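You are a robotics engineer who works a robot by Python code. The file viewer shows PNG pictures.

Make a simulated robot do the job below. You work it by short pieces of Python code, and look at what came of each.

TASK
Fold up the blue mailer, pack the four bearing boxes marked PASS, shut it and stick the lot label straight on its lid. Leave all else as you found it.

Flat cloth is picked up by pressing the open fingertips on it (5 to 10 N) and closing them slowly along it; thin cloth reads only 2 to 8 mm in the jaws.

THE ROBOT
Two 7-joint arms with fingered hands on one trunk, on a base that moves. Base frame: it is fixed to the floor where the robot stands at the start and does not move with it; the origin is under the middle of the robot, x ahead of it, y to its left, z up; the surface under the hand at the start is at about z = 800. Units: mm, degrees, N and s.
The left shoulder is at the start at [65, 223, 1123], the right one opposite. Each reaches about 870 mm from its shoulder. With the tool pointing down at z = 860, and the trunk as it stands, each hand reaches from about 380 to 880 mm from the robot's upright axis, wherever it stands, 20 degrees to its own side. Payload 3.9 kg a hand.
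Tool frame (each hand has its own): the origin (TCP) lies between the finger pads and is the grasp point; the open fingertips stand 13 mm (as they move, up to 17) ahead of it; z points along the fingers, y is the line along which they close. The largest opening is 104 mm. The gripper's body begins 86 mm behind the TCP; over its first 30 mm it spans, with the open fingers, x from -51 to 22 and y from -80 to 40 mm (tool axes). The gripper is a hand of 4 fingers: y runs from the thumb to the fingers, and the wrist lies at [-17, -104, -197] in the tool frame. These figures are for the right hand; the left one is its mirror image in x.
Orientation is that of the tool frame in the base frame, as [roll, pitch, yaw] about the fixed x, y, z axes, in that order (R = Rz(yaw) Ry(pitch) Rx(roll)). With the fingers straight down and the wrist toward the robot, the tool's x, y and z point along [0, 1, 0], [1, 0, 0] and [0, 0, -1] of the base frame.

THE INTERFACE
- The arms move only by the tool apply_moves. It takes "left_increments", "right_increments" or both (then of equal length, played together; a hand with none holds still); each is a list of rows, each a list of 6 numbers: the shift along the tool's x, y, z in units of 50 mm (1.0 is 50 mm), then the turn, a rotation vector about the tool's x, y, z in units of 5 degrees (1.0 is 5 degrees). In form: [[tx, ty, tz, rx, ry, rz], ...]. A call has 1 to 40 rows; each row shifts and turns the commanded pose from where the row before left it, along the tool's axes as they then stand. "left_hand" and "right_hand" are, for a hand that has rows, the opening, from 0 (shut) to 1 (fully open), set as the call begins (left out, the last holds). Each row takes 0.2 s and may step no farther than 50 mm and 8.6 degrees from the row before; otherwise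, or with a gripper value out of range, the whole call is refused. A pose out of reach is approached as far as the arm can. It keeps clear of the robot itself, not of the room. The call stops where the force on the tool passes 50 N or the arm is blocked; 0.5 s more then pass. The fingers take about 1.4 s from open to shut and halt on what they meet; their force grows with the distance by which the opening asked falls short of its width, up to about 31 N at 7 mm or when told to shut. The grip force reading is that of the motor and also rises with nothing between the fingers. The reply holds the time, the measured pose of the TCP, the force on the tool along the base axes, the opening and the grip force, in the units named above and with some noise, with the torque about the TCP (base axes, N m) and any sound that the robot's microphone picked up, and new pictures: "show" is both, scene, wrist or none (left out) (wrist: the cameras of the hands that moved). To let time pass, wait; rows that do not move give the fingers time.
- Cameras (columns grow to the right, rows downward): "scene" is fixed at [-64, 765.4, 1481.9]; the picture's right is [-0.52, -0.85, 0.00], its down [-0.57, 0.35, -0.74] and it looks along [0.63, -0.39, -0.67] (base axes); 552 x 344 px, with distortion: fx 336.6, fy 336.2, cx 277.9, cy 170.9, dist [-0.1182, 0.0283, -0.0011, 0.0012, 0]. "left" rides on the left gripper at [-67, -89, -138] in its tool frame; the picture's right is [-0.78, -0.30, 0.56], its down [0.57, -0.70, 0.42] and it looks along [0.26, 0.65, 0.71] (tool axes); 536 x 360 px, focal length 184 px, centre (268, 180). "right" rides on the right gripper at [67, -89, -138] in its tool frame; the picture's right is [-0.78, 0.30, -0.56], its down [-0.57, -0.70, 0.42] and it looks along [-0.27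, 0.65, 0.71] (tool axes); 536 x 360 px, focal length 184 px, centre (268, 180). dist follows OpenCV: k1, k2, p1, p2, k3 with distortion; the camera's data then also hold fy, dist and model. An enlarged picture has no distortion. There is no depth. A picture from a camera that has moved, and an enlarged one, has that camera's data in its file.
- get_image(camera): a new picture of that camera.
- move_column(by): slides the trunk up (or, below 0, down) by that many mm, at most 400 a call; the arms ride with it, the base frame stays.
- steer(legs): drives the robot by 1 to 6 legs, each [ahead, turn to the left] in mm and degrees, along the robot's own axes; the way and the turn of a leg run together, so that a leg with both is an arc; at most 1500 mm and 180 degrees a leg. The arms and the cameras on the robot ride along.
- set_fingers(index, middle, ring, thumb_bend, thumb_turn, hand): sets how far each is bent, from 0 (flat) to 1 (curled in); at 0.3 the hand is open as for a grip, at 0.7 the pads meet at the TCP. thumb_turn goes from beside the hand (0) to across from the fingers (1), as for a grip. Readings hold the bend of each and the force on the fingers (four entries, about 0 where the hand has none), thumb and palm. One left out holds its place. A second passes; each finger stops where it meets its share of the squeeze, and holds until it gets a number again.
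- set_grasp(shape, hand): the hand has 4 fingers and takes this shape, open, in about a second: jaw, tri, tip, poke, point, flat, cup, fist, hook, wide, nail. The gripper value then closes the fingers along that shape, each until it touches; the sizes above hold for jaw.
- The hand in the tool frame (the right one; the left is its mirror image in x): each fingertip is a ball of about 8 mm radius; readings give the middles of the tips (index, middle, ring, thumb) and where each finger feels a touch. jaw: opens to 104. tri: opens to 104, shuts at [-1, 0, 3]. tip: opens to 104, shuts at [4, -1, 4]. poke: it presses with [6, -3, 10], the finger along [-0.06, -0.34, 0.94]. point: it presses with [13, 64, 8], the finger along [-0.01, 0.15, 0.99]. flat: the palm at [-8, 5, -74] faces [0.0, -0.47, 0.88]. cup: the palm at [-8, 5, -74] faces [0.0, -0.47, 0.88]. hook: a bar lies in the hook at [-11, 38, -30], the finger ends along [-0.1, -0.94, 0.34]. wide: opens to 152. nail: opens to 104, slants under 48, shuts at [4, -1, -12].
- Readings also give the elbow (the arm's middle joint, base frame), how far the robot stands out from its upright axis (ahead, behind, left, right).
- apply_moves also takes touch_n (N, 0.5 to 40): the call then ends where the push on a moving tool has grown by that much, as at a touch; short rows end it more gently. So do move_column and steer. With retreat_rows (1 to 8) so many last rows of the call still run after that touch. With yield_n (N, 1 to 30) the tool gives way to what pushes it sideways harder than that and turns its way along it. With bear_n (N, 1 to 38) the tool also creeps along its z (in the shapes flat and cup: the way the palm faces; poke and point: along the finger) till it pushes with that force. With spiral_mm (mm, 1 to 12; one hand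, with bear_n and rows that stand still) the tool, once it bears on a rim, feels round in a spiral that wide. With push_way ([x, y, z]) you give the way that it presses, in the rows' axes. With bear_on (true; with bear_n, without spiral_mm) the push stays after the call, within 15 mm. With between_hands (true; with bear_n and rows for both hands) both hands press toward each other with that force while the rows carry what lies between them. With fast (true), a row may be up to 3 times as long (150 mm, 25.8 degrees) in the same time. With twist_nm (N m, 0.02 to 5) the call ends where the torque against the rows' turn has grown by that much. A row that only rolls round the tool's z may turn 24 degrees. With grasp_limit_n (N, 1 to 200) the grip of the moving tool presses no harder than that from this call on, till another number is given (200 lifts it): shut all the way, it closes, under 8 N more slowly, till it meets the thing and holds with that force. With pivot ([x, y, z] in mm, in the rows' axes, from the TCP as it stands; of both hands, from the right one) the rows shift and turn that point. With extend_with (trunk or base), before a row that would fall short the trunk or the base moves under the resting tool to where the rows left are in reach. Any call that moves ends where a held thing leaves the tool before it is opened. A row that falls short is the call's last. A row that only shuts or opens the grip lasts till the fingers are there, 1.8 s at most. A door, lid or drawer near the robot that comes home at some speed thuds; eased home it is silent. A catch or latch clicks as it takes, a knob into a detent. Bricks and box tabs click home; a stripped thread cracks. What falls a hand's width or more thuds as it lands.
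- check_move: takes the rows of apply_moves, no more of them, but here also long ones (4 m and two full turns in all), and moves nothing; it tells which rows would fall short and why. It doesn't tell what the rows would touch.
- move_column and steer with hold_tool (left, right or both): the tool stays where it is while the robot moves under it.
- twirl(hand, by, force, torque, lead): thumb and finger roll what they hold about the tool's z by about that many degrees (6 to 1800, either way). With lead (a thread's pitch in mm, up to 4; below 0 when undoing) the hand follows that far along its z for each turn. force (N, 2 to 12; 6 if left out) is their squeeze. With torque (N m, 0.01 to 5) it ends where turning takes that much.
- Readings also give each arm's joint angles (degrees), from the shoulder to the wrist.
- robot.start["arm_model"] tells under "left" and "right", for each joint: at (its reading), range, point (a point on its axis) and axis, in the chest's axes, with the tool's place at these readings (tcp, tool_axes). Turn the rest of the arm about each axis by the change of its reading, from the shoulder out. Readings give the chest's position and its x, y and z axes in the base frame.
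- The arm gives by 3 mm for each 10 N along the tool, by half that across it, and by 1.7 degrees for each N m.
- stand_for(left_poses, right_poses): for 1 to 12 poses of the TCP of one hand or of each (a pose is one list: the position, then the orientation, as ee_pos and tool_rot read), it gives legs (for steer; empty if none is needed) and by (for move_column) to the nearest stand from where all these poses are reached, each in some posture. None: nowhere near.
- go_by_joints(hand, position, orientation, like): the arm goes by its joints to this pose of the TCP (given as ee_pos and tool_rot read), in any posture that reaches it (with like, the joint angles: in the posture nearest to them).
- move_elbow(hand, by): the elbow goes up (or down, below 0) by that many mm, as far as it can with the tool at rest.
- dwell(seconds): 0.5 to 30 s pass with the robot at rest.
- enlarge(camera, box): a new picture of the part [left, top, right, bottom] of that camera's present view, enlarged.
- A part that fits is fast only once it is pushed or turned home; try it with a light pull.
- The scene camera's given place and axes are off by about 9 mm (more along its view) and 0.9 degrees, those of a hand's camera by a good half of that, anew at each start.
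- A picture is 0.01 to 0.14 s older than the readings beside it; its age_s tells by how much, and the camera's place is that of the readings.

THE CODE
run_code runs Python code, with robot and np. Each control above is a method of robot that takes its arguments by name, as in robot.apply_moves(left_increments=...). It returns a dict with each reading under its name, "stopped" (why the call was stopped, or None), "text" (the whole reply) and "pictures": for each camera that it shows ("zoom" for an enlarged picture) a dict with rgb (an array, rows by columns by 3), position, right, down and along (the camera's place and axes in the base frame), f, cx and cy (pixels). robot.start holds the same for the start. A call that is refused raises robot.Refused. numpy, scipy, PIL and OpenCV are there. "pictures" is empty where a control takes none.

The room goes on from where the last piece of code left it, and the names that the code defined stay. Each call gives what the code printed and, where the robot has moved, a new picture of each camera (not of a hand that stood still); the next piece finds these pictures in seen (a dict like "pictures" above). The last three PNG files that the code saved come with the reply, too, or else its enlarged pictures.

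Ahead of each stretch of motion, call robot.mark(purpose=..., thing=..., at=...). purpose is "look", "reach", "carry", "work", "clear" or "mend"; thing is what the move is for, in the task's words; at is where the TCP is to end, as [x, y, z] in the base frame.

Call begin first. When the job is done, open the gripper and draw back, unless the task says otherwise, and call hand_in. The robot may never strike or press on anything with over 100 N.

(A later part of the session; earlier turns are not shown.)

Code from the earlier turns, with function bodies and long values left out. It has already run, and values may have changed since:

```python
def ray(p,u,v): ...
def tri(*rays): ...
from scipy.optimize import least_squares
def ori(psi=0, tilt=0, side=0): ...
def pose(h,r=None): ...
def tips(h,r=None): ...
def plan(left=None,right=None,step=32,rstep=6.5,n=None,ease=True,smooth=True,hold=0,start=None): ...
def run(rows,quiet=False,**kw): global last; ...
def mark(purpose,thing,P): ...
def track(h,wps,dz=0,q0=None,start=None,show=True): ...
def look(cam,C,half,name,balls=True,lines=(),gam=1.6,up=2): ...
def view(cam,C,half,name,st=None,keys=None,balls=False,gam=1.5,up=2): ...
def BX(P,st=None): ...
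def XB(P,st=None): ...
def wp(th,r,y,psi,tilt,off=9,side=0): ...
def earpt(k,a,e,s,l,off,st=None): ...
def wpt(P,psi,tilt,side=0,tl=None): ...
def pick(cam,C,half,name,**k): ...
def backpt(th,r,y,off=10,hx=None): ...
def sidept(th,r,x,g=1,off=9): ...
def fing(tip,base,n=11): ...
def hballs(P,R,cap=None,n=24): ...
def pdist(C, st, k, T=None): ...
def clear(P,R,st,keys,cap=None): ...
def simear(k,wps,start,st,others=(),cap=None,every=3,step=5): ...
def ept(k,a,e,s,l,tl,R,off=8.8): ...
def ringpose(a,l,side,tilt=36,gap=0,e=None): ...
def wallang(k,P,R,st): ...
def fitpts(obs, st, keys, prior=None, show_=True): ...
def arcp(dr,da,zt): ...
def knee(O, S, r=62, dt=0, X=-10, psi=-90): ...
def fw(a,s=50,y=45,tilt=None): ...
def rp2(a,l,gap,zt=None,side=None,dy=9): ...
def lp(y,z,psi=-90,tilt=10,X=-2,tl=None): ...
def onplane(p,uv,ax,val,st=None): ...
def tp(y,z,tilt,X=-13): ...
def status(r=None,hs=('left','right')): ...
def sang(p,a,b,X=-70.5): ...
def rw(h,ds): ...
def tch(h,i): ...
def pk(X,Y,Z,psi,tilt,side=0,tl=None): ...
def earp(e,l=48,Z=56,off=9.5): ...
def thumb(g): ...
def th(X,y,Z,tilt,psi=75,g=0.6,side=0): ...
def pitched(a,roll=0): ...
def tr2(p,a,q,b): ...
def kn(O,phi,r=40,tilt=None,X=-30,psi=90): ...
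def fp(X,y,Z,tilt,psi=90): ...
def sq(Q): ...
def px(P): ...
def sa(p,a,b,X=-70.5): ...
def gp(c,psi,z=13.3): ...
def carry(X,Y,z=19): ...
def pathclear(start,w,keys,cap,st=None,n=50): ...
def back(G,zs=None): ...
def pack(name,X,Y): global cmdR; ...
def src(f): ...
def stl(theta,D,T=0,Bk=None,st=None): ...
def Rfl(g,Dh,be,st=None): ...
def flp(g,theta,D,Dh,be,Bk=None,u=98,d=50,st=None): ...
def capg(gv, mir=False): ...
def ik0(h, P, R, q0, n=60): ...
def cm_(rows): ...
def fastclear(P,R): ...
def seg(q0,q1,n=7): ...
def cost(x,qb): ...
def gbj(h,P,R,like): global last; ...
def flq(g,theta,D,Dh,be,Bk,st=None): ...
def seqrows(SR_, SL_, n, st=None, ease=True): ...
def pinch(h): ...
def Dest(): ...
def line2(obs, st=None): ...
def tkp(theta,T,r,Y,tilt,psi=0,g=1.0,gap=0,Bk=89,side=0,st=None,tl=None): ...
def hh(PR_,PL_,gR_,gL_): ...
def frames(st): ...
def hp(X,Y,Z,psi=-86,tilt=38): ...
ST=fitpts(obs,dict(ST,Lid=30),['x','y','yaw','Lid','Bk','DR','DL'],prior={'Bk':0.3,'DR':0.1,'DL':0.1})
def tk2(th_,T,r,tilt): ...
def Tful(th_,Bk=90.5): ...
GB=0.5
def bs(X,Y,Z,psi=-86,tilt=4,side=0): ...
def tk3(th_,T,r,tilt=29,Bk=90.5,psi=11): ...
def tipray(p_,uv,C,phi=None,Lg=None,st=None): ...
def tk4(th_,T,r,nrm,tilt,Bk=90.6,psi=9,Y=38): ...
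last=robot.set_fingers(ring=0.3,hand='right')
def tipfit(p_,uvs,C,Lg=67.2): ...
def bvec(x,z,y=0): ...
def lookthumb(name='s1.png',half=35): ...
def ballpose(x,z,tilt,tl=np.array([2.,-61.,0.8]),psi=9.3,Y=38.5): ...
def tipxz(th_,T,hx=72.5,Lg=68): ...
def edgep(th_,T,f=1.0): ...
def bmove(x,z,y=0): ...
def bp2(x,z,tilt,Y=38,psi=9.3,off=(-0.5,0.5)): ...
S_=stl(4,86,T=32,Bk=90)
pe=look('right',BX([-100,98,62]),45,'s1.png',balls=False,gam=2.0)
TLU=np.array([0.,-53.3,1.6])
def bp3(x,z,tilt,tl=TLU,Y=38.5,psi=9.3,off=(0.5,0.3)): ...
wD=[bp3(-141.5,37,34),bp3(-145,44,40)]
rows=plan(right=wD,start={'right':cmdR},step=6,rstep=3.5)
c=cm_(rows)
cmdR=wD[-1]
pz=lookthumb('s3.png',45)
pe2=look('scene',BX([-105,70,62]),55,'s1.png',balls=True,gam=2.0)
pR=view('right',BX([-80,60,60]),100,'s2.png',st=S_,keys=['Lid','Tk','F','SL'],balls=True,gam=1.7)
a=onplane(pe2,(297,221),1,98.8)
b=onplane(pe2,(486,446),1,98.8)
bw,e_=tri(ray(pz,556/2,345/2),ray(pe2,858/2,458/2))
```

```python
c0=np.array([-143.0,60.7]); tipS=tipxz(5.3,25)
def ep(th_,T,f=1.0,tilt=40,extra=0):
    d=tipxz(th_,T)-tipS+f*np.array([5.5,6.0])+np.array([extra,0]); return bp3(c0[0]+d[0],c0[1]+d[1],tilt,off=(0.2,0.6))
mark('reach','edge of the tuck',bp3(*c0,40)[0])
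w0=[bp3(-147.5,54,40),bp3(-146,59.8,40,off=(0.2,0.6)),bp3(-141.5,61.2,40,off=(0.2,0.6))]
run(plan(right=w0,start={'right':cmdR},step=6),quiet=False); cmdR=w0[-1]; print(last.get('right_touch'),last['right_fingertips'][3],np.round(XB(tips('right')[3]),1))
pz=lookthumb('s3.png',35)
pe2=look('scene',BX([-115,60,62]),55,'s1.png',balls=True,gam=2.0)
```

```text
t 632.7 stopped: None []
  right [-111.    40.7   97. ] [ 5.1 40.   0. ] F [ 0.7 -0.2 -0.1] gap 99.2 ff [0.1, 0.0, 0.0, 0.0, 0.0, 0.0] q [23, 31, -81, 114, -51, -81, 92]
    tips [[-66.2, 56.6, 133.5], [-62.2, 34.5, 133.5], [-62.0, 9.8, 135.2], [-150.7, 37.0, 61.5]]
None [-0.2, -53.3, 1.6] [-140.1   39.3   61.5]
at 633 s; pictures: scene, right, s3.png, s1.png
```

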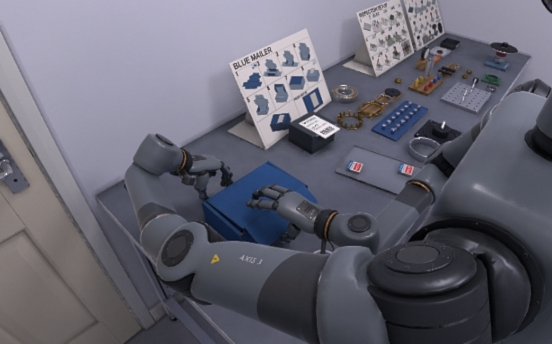

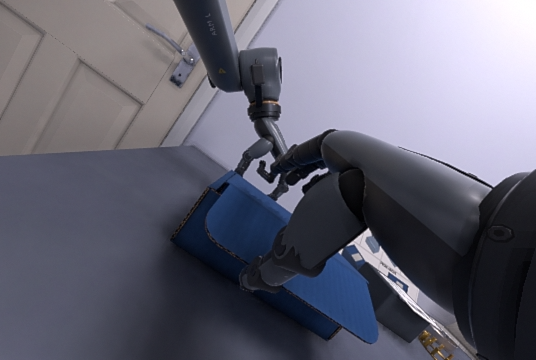

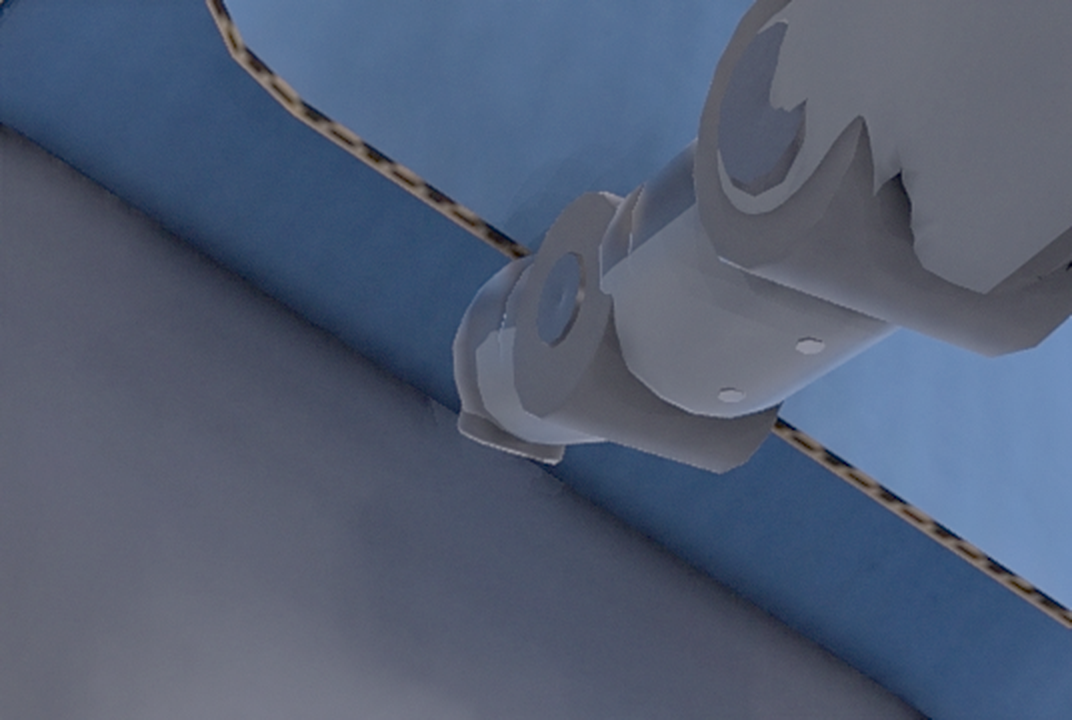

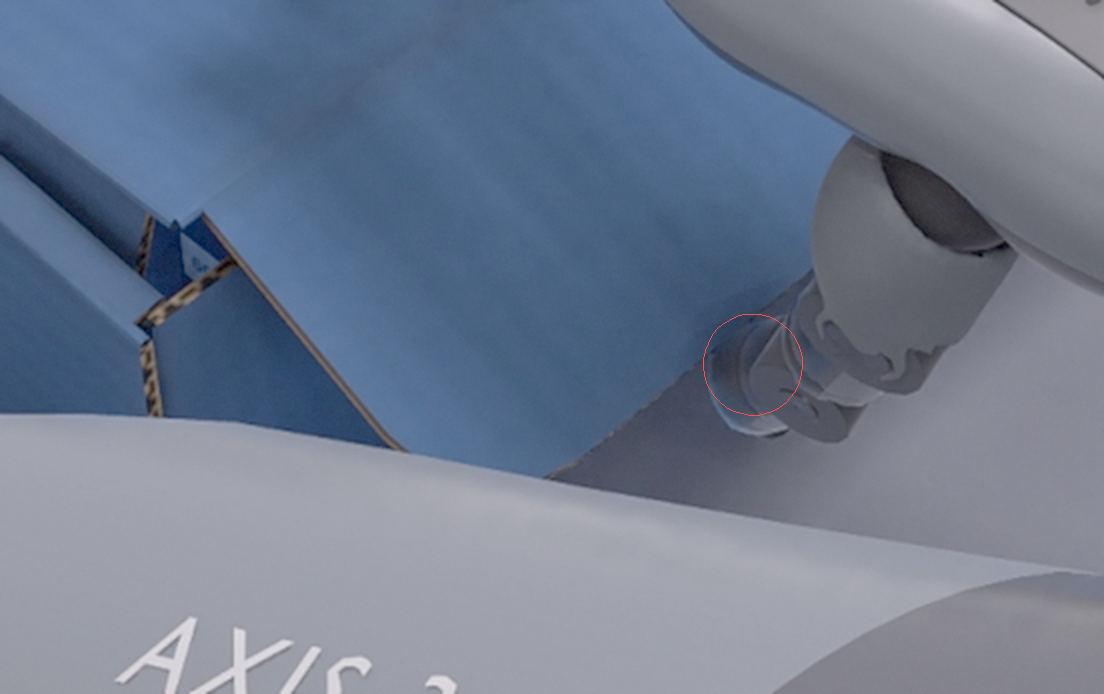

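```python
c0=np.array([-141.3,61.2])
wE=[ep(6,28,0.7),ep(9,38,extra=1),ep(13,53,extra=2),ep(18,66,extra=2.5)]
print([np.round(XB(P+R@np.array([0,-61,0.5])),1).tolist() for P,R in wE],[np.round(XB(P+R@np.array([-12,60,4.2])),1).tolist() for P,R in wE])
rows=plan(right=wE,start={'right':cmdR},step=5.5,rstep=4); c=cm_(rows); print(len(rows['right_increments']),c)
mark('work','tuck of the blue mailer lid',wE[-1][0])
run(rows); cmdR=wE[-1]; status(hs=['left']); print(last.get('right_touch'),last['right_fingertips'][3],np.round(XB(tips('right')[3]),1))
S_=stl(18,86,T=66,Bk=90)
pz=lookthumb('s3.png',35)
p=view('scene',np.array([-50,10,80.]),130,'s1.png',st=S_,keys=['F','Lid','Tk','OL'],balls=True)
pR=view('right',BX([-80,60,80]),100,'s2.png',st=S_,keys=['Lid','Tk','F','SL'],balls=True,gam=1.7)
```

```text
[[-142.7, 37.4, 61.0], [-135.7, 37.4, 62.6], [-125.6, 37.4, 61.3], [-115.4, 37.4, 66.2]] [[-46.9, 41.0, 136.0], [-39.9, 41.0, 137.5], [-29.9, 41.0, 136.3], [-19.7, 41.0, 141.2]]
8 every row is in reach
t 634.6 stopped: None []
  right [-81.5  38.  104.6] [ 5.1 40.   0. ] F [-2.9  1.4  0.6] gap 99.6 ff [0.0, 0.0, 0.0, 0.0, 2.8, 0.0] q [25, 31, -77, 113, -48, -78, 91]
    tips [[-36.7, 53.9, 141.1], [-32.7, 31.8, 141.1], [-32.5, 7.1, 142.8], [-121.8, 33.9, 68.0]]
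t 634.6 stopped: None []
  left [77.6 41.5 63.9] [-86.5   3.6  -5.1] F [ 1.7 -0.9 -0.5] gap 52.2 ff [1.2, 0.0, 0.0, 0.0, 0.7, 0.0] q [59, 26, -52, 37, -75, 70, 101]
    tips [[69.3, 6.6, 62.7], [90.3, 7.9, 61.5], [111.6, 54.4, 114.5], [74.7, 76.6, 58.5]]
[None, None, None, [1.6, -38.5, -45.1]] [-0.5, -54.5, 2.0] [-111.1   38.4   68. ]
at 635 s; pictures: scene, right, s3.png, s1.png, s2.png
```

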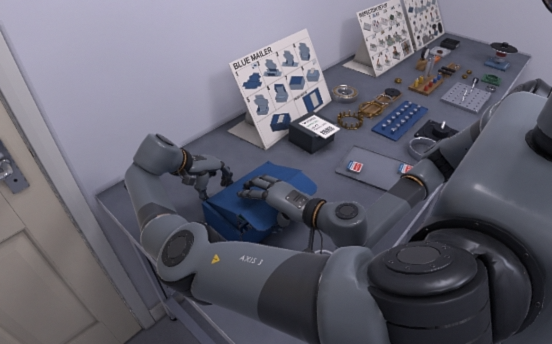

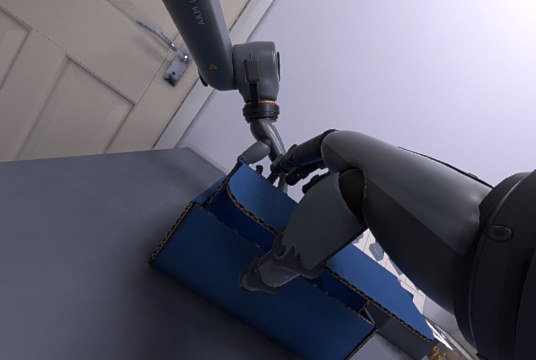

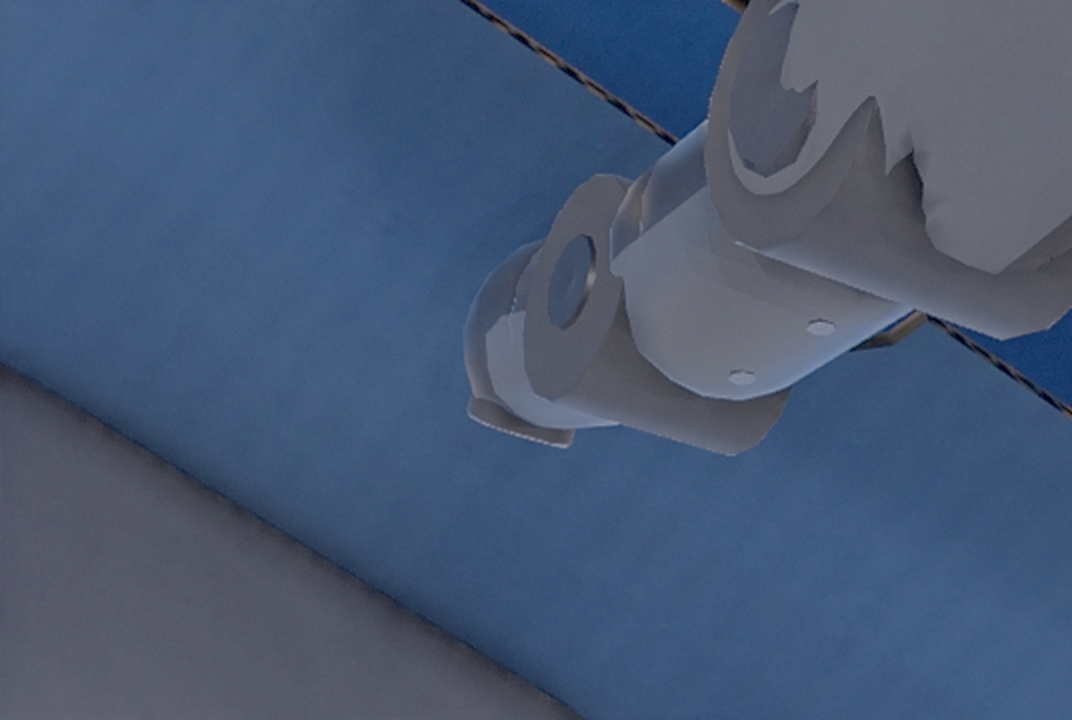

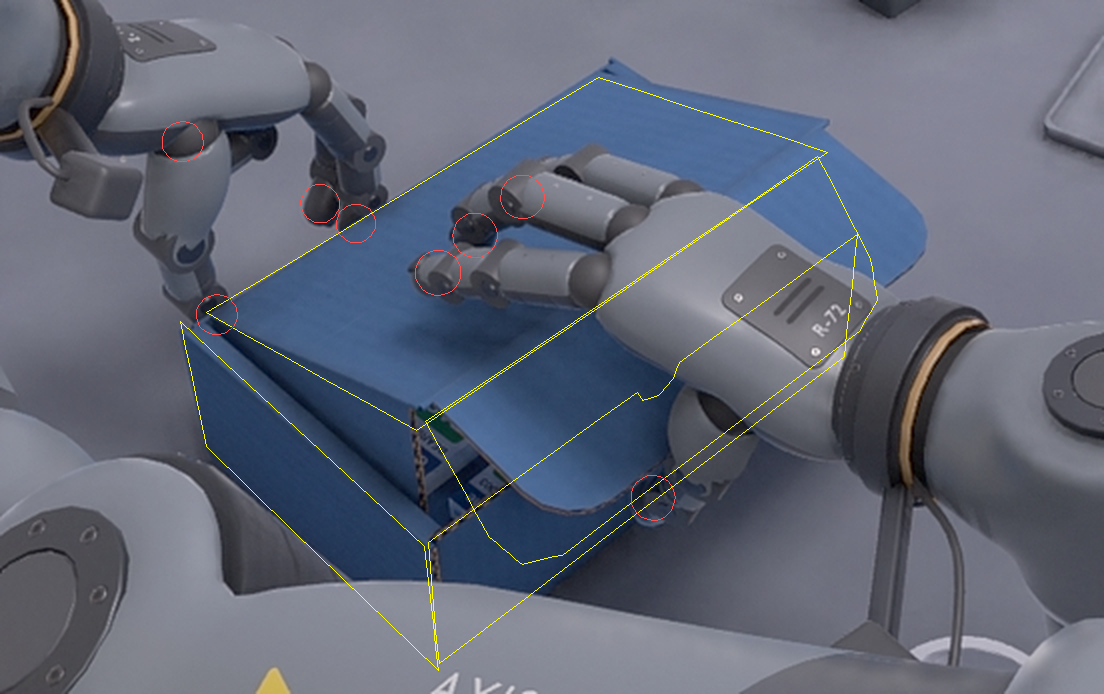

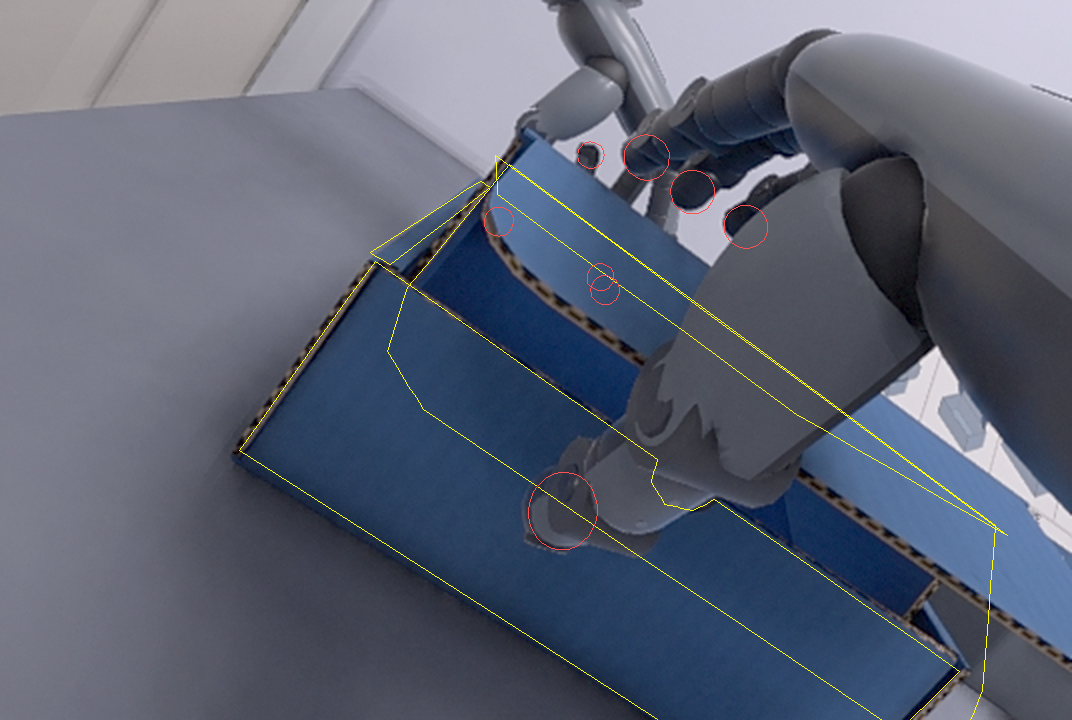

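```python
def tcpb(x,z,tilt,Y=46,psi=6):
    return (BX([x,Y,z]),ori(psi+ST['yaw'],tilt))
print(np.round(XB(cmdR[0]),1))
wF=[tcpb(-92,106,42,Y=45,psi=9),tcpb(-125,128,50,psi=7),tcpb(-152,158,58)]
rows=plan(right=wF,start={'right':cmdR},step=15,rstep=4); c=cm_(rows); print(len(rows['right_increments']),c)
mark('mend','edge of the tuck',wF[-1][0])
run(rows); cmdR=wF[-1]; status(hs=['left']); print(np.round([XB(t) for t in tips('right')],1))
S_=stl(28,86,T=28,Bk=90)
p=view('scene',np.array([-70,10,110.]),130,'s1.png',st=S_,keys=['F','Lid','Tk','OL'],balls=True)
pR=view('right',BX([-90,50,120]),100,'s2.png',st=S_,keys=['Lid','Tk','F','SL'],balls=True,gam=1.7)
pL=view('left',BX([-20,60,110]),130,'s3.png',st=S_,keys=['Lid','OL','Bk','DL'],gam=1.7,balls=True)
```

```text
[-69.6  44.9 105.8]
8 every row is in reach
t 636.6 stopped: None []
  right [-163.    44.8  158.8] [ 1.9 58.   0.1] F [-0.6  0.1  0.4] gap 99.3 ff [0.1, 0.1, 0.1, 0.0, 0.0, 0.1] q [22, 28, -88, 114, -73, -92, 94]
    tips [[-130.8, 57.6, 207.8], [-128.2, 35.3, 208.3], [-129.7, 10.6, 209.3], [-190.9, 43.2, 111.7]]
t 636.6 stopped: None []
  left [77.6 41.3 63.7] [-86.5   3.5  -5. ] F [0.9 0.2 0.2] gap 52.1 ff [0.8, 0.1, 0.0, 0.1, 0.1, 0.0] q [59, 26, -52, 37, -75, 70, 101]
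    tips [[69.4, 6.5, 62.5], [90.4, 7.8, 61.3], [111.6, 54.2, 114.4], [74.8, 76.5, 58.3]]
[[-121.9   61.4  207.8]
 [-117.6   39.3  208.3]
 [-117.3   14.6  209.3]
 [-180.7   42.6  111.7]]
at 637 s; pictures: scene, right, s1.png, s2.png, s3.png
```

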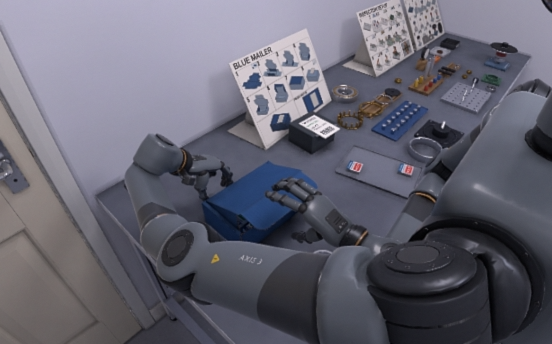

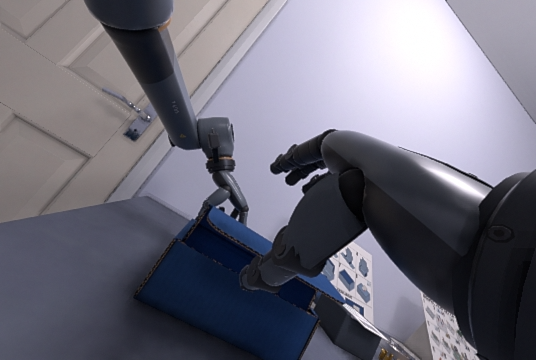

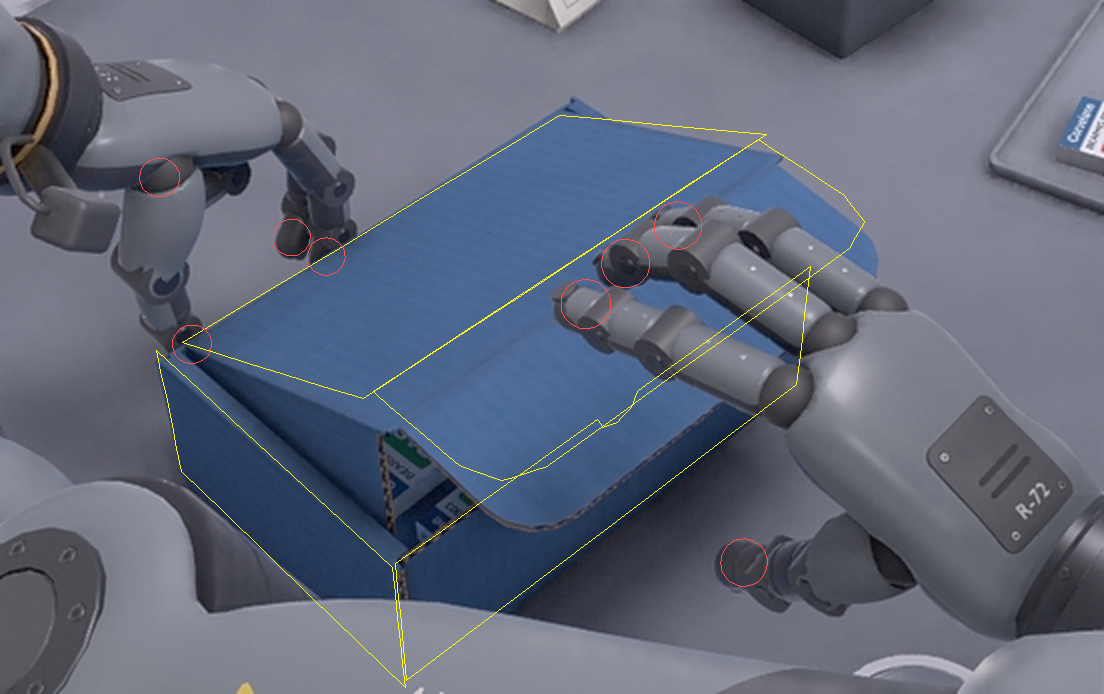

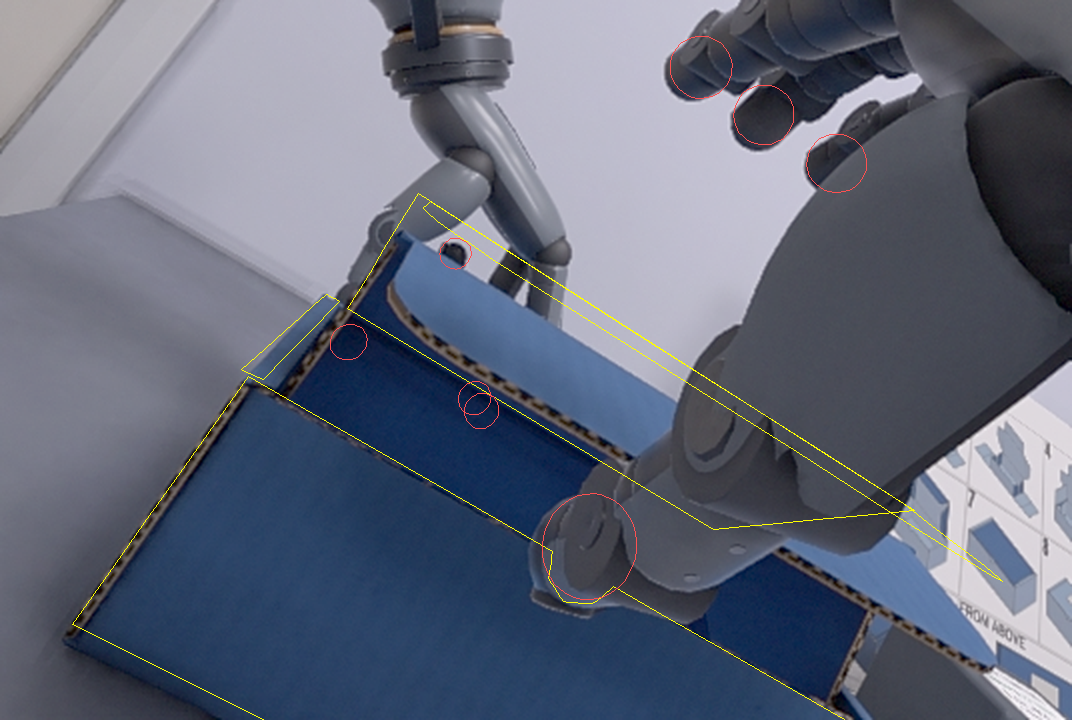

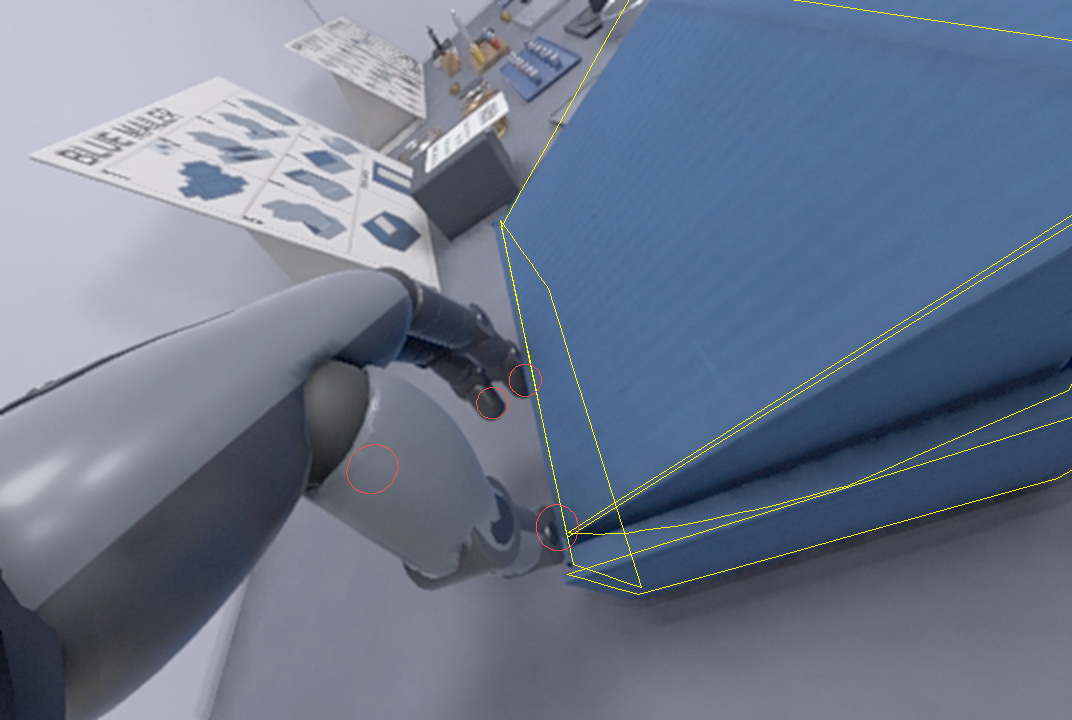

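```python
E0,res0=line2([(pR,(500,380)),(pR,(900,622)),(p,(620,479)),(p,(700,416))]); print(E0,res0)
cr=XB(tr2(pR,(402,232),p,(380,432))); print(np.round(cr,1))
def edgexz(th_,T,hx=71.5,Lg=68):
    a=np.radians(th_);ph=np.radians(T-th_); return np.array([hx-141*np.cos(a)-Lg*np.cos(ph),73+141*np.sin(a)-Lg*np.sin(ph)])
s=least_squares(lambda x:edgexz(*x)-E0,[23,30]); print(s.x)
YG=44
def gp_(E,tilt,m,back=0,psi=0):
    yE=np.interp(m,[40,80],[-1.7,-4.9]); zE=np.interp(m,[40,80],[7.2,11.2]); R=ori(psi+ST['yaw'],tilt)
    return (BX([E[0],YG,E[1]])-R@np.array([0,yE,zE+back]),R)
preG=gp_(E0,58,40,back=12)
print(np.round(XB(preG[0]),1)); 
rows=plan(right=[(cmdR[0]+bvec(-4,-14),cmdR[1]),preG],start={'right':cmdR},n=7); c=cm_(rows); print(c); track('right',[preG,gp_(edgexz(44,93),60,79)])
```

```text
[-127.3  117.4] [ 0.1 -0.1  0.5 -0.5]
[-58.5 102.  126.4] [1. 1.]
[-58.5 102.  126.4]
[21.49862234 27.63892683]
[-142.7   44.   129. ]
every row is in reach
right end q [7, 18, -67, 100, -86, -73, 96] worst margin 28 err 0.1 elbow [-439. -282.  130.]
at 637 s; pictures: scene
```

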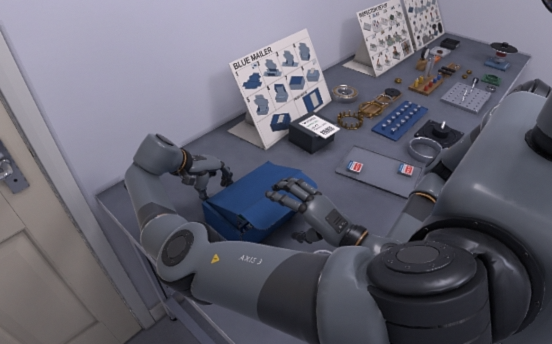

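```python
mark('reach','edge of the tuck',preG[0])
run(rows,right_hand=0,grasp_limit_n=200); cmdR=preG
print(last['right_fingertips'],np.round([XB(t) for t in tips('right')],1),np.round(cmdR[0]-pose('right')[0],1))
pz=look('right',BX([-128,44,120]),40,'s3.png',balls=True,gam=2.0)
pe2=look('scene',BX([-120,50,120]),55,'s1.png',balls=True,gam=2.0)
```

```text
t 638.5 stopped: None []
  right [-151.6   42.8  128.5] [-4.2 58.   0. ] F [ 0.6 -0.5 -0.1] gap 51.7 ff [0.0, 0.0, 0.1, 0.0, 0.0, 0.1] q [20, 23, -86, 106, -74, -95, 96]
    tips [[-129.4, 51.2, 155.3], [-131.0, 30.1, 154.5], [-202.5, 16.7, 150.9], [-166.8, 43.5, 99.4]]
[[10.0, 34.2, 4.0], [-11.2, 33.4, 4.4], [-29.8, -6.9, -53.3], [-0.5, -32.7, 2.5]] [[-120.    55.1  155.3]
 [-120.1   33.9  154.5]
 [-190.4   15.3  150.9]
 [-156.7   44.6   99.4]] [-1.3 -1.   0.6]
at 640 s; pictures: scene, right, s3.png, s1.png
```

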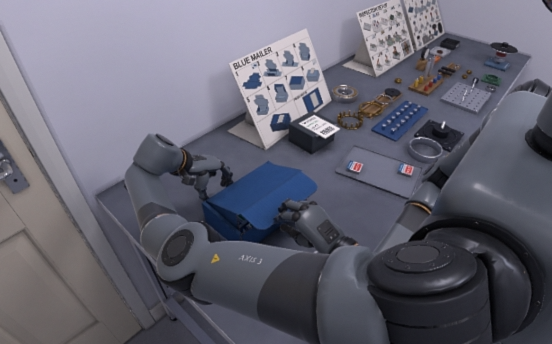

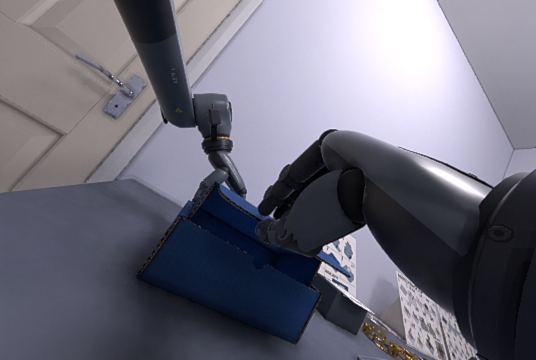

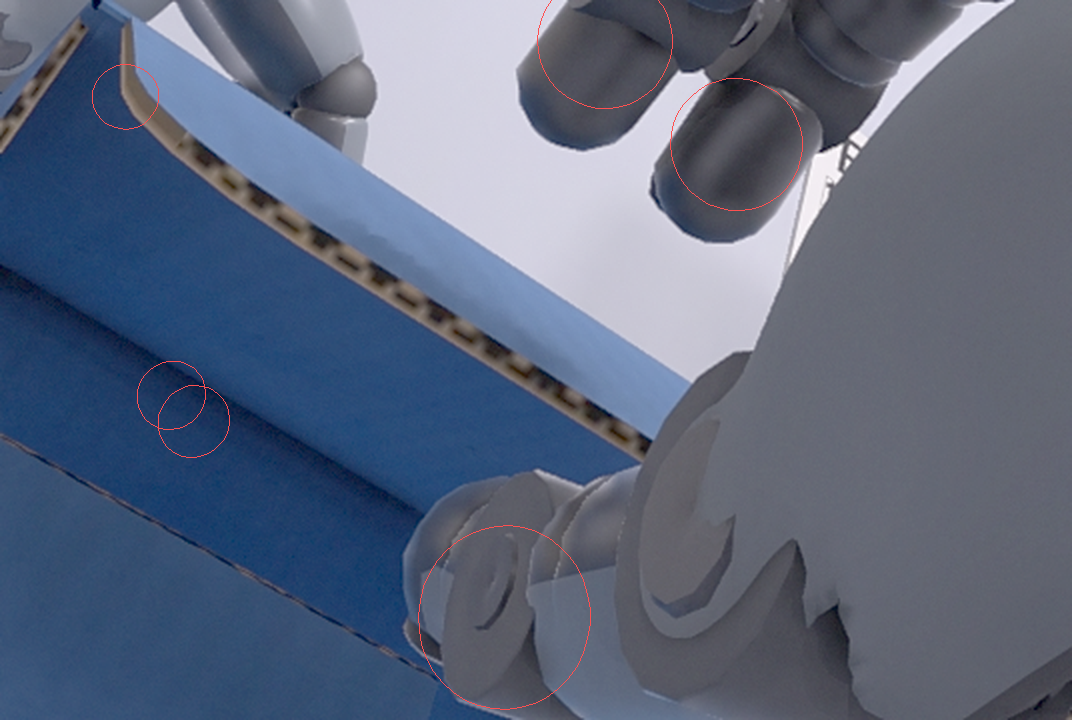

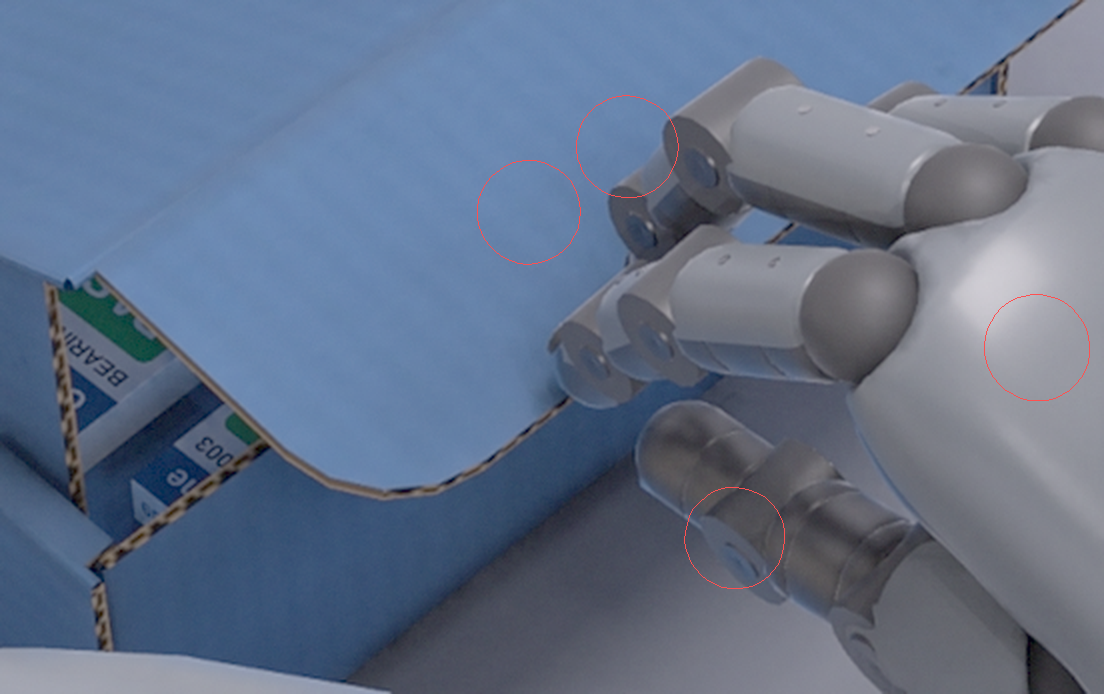

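```python
last=robot.dwell(seconds=0.5); status(hs=['right']); print(last['right_fingertips'],np.round([XB(t) for t in tips('right')],1))
pz=look('right',BX([-128,44,120]),40,'s3.png',balls=True,gam=2.0)
pe2=look('scene',BX([-120,50,120]),55,'s1.png',balls=True,gam=2.0)
```

```text
t 640.5 stopped: None []
  right [-151.6   43.3  128.6] [-4.1 58.   0.1] F [ 0.5  0.3 -0.1] gap 0.2 ff [0.0, 0.0, 0.1, 0.0, 0.0, 0.1] q [20, 23, -87, 106, -74, -96, 97]
    tips [[-145.0, 49.7, 130.4], [-146.9, 32.5, 129.3], [-202.4, 17.0, 150.9], [-152.3, 43.4, 119.7]]
[[6.9, 4.8, 4.2], [-10.4, 3.5, 4.2], [-29.8, -6.9, -53.3], [0.1, -7.9, 4.1]] [[-135.4   52.4  130.4]
 [-136.    35.1  129.3]
 [-190.3   15.6  150.9]
 [-142.2   45.6  119.7]]
at 641 s; pictures: scene, right, s3.png, s1.png
```

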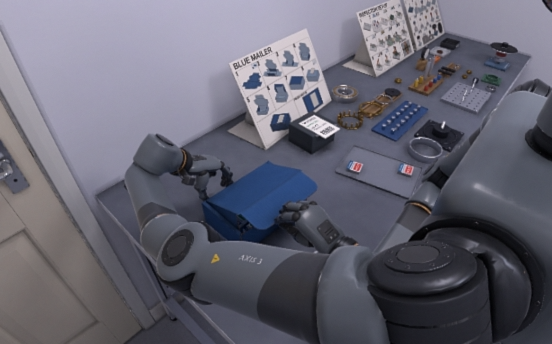

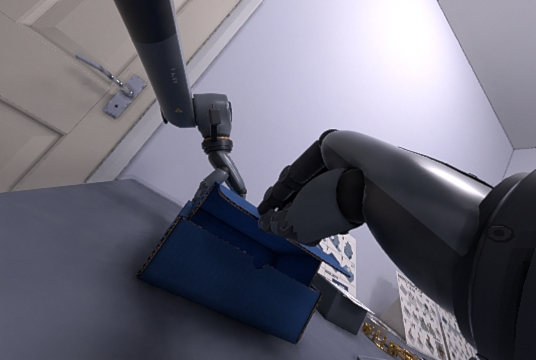

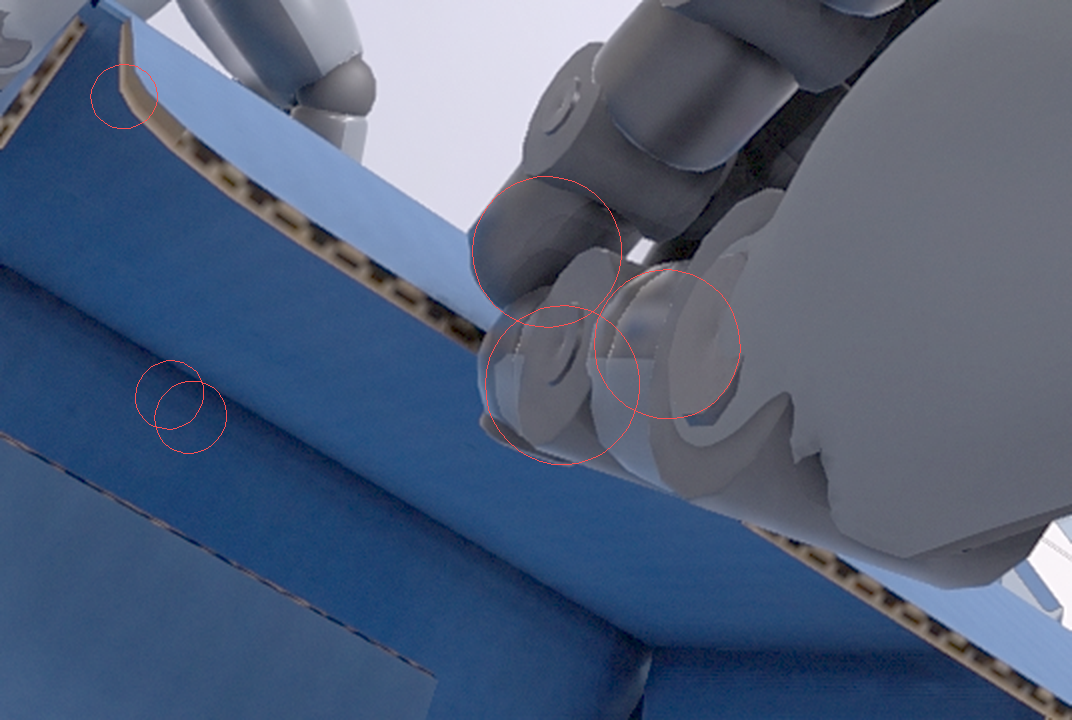

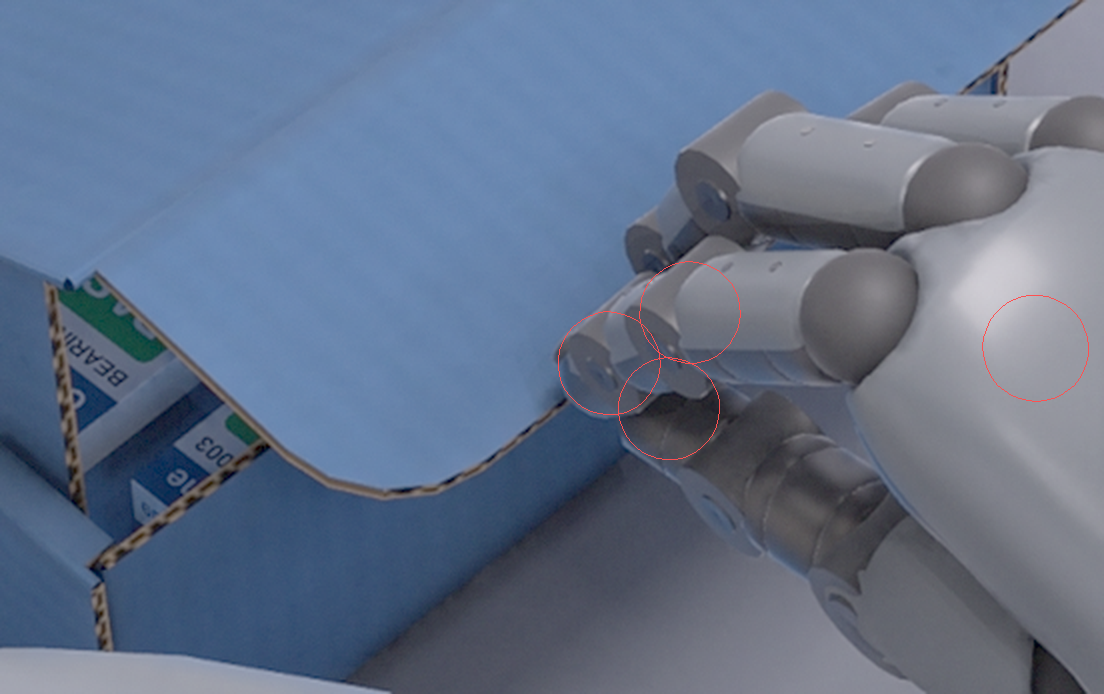

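```python
offG=cmdR[0]-pose('right')[0]
def gq(th_,T,tilt,extra=0,dz=0):
    m=T-th_+90-tilt; yE=np.interp(m,[40,80,100],[-2.9,-3.7,-4]); zE=np.interp(m,[40,80,100],[10.5,12.3,12.5]); R=ori(ST['yaw'],tilt)
    E=edgexz(th_,T)+np.array([extra,dz]); return (BX([E[0],YG,E[1]])-R@np.array([0,yE,zE])+offG*0.7,R)
wG=[gq(21.5,27.6,58),gq(23.5,38,59,1.5),gq(27.5,50,60,2.5),gq(34,66,61,3)]
rows=plan(right=wG,start={'right':cmdR},step=5.5,rstep=4); c=cm_(rows); print(len(rows['right_increments']),c,hh(wG[-1],pose('left'),0,GB))
mark('work','tuck of the blue mailer lid',wG[-1][0])
run(rows); cmdR=wG[-1]; status(hs=['left']); print(last.get('right_touch'),last['right_fingertips'])
S_=stl(34,86,T=66,Bk=90)
pz=look('right',cmdR[0]+cmdR[1][:,2]*10,40,'s3.png',balls=False,gam=2.0)
p=view('scene',np.array([-50,10,110.]),130,'s1.png',st=S_,keys=['F','Lid','Tk','OL'],balls=True)
```

```text
8 every row is in reach (145, 'i2', 'cam0')
t 642.6 stopped: None []
  right [-120.3   39.3  124.8] [-3.9 60.7 -0.2] F [-4.9 -0.2  1.1] gap 0.2 ff [0.1, 0.1, 0.1, 0.1, 0.1, 0.0] q [23, 24, -85, 102, -73, -93, 100]
    tips [[-114.8, 45.7, 126.2], [-120.9, 29.3, 124.0], [-180.5, 13.7, 153.6], [-120.9, 39.7, 121.2]]
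t 642.6 stopped: None []
  left [78.3 41.6 64.1] [-86.4   3.6  -5. ] F [ 3.5 -0.2 -0.3] gap 52.1 ff [2.6, 0.0, 0.1, 0.0, 1.2, 0.0] q [59, 26, -52, 37, -75, 70, 101]
    tips [[70.2, 7.0, 63.1], [91.1, 8.1, 61.8], [112.2, 54.7, 114.8], [75.4, 76.8, 58.7]]
None [[6.7, 3.8, 3.7], [-10.0, -0.6, 0.5], [-29.8, -3.5, -64.9], [0.3, -3.4, 1.2]]
at 643 s; pictures: scene, right, s3.png, s1.png
```

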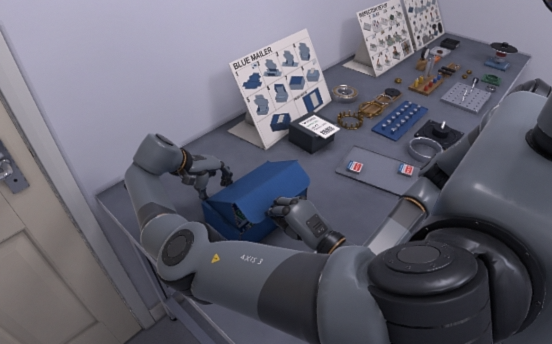

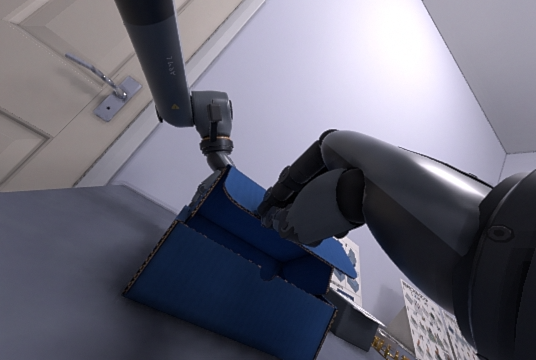

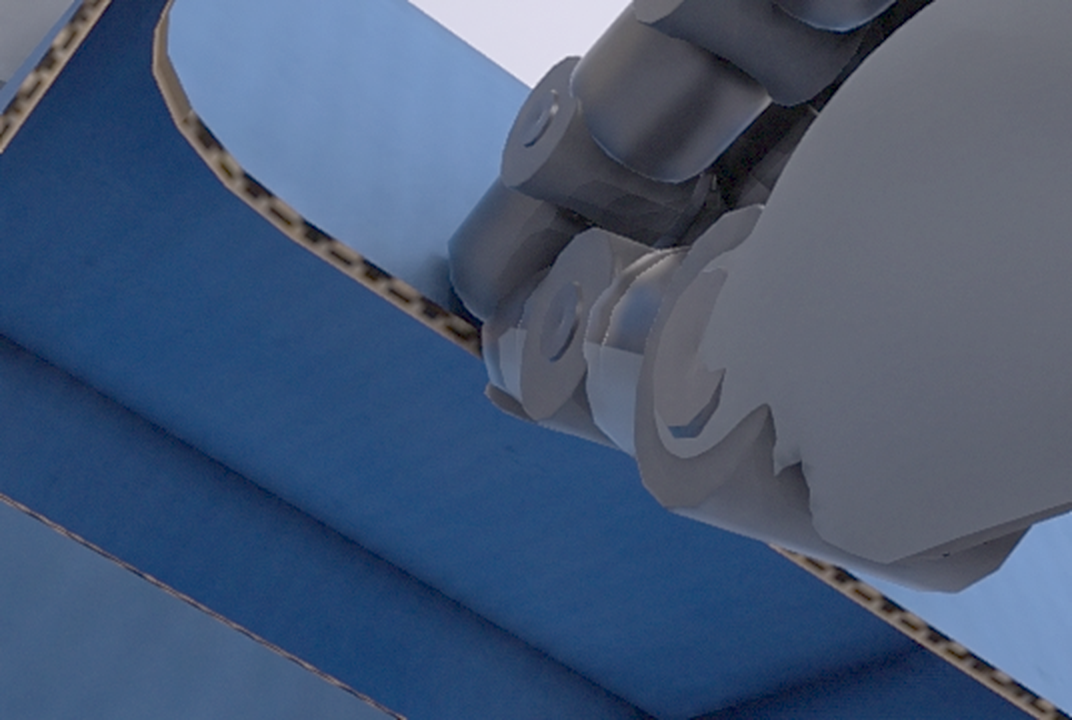

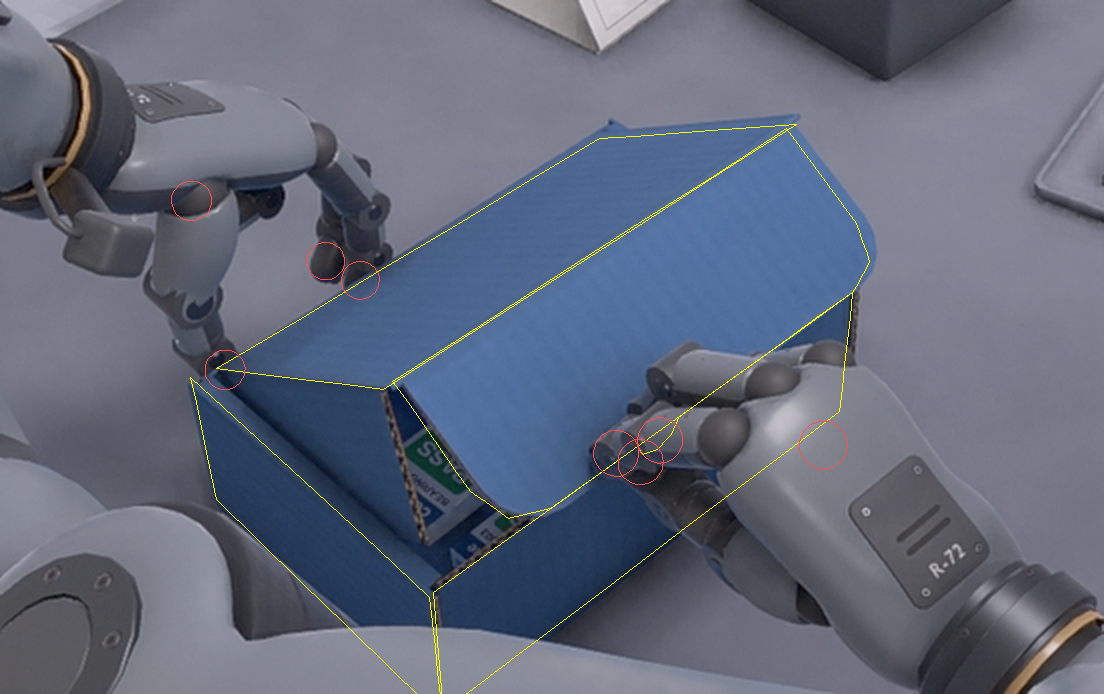

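```python
wG=[gq(39.5,79,63,3.5),gq(43,92,65,4),gq(42,100,65,4.5)]
rows=plan(right=wG,start={'right':cmdR},step=6,rstep=4); c=cm_(rows); print(len(rows['right_increments']),c,hh(wG[-1],pose('left'),0,GB))
print([np.round(P+R@np.array([-17,-104,-197])).tolist() for P,R in wG], clear(*wG[-1],ST,['F'],cap=capg(0)))
mark('work','tuck of the blue mailer lid',wG[-1][0])
run(rows); cmdR=wG[-1]; status(hs=['left']); print(last.get('right_touch'),last['right_fingertips'])
S_=stl(42,86,T=100,Bk=89.5)
pz=look('right',cmdR[0]+cmdR[1][:,2]*10,40,'s3.png',balls=False,gam=2.0)
p=view('scene',np.array([-40,10,110.]),130,'s1.png',st=S_,keys=['F','Lid','Tk','OL'],balls=True)
pR=view('right',BX([-65,50,110]),100,'s2.png',st=S_,keys=['Lid','Tk','F','SL'],balls=False,gam=1.7)
```

```text
8 every row is in reach (124, 'i4', 'cam0')
[[-330.0, 37.0, 125.0], [-316.0, 36.0, 115.0], [-309.0, 35.0, 108.0]] {'F': (23.1, 't12', [-147, 44])}
t 644.7 stopped: None []
  right [-86.8  37.3 119.4] [-3.9 65.   0.1] F [-3.8  0.3  0.6] gap 0.2 ff [0.0, 0.1, 0.1, 0.0, 0.1, 0.1] q [25, 24, -83, 96, -74, -90, 105]
    tips [[-81.4, 43.6, 121.3], [-86.4, 26.1, 117.4], [-146.7, 11.7, 140.9], [-85.7, 37.1, 115.8]]
t 644.7 stopped: None []
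  left [78.4 41.7 64.1] [-86.4   3.7  -4.9] F [ 3.1 -0.7  1.9] gap 52.4 ff [2.1, 0.0, 0.0, 0.0, 1.9, 0.0] q [59, 26, -52, 37, -75, 70, 101]
    tips [[70.3, 7.1, 63.1], [91.2, 8.2, 61.8], [112.2, 54.8, 114.8], [75.5, 76.8, 58.6]]
None [[6.7, 3.8, 3.7], [-11.1, -1.3, 1.9], [-29.6, -4.9, -61.7], [-0.1, -2.8, 2.5]]
at 648 s; pictures: scene, right, s3.png, s1.png, s2.png
```

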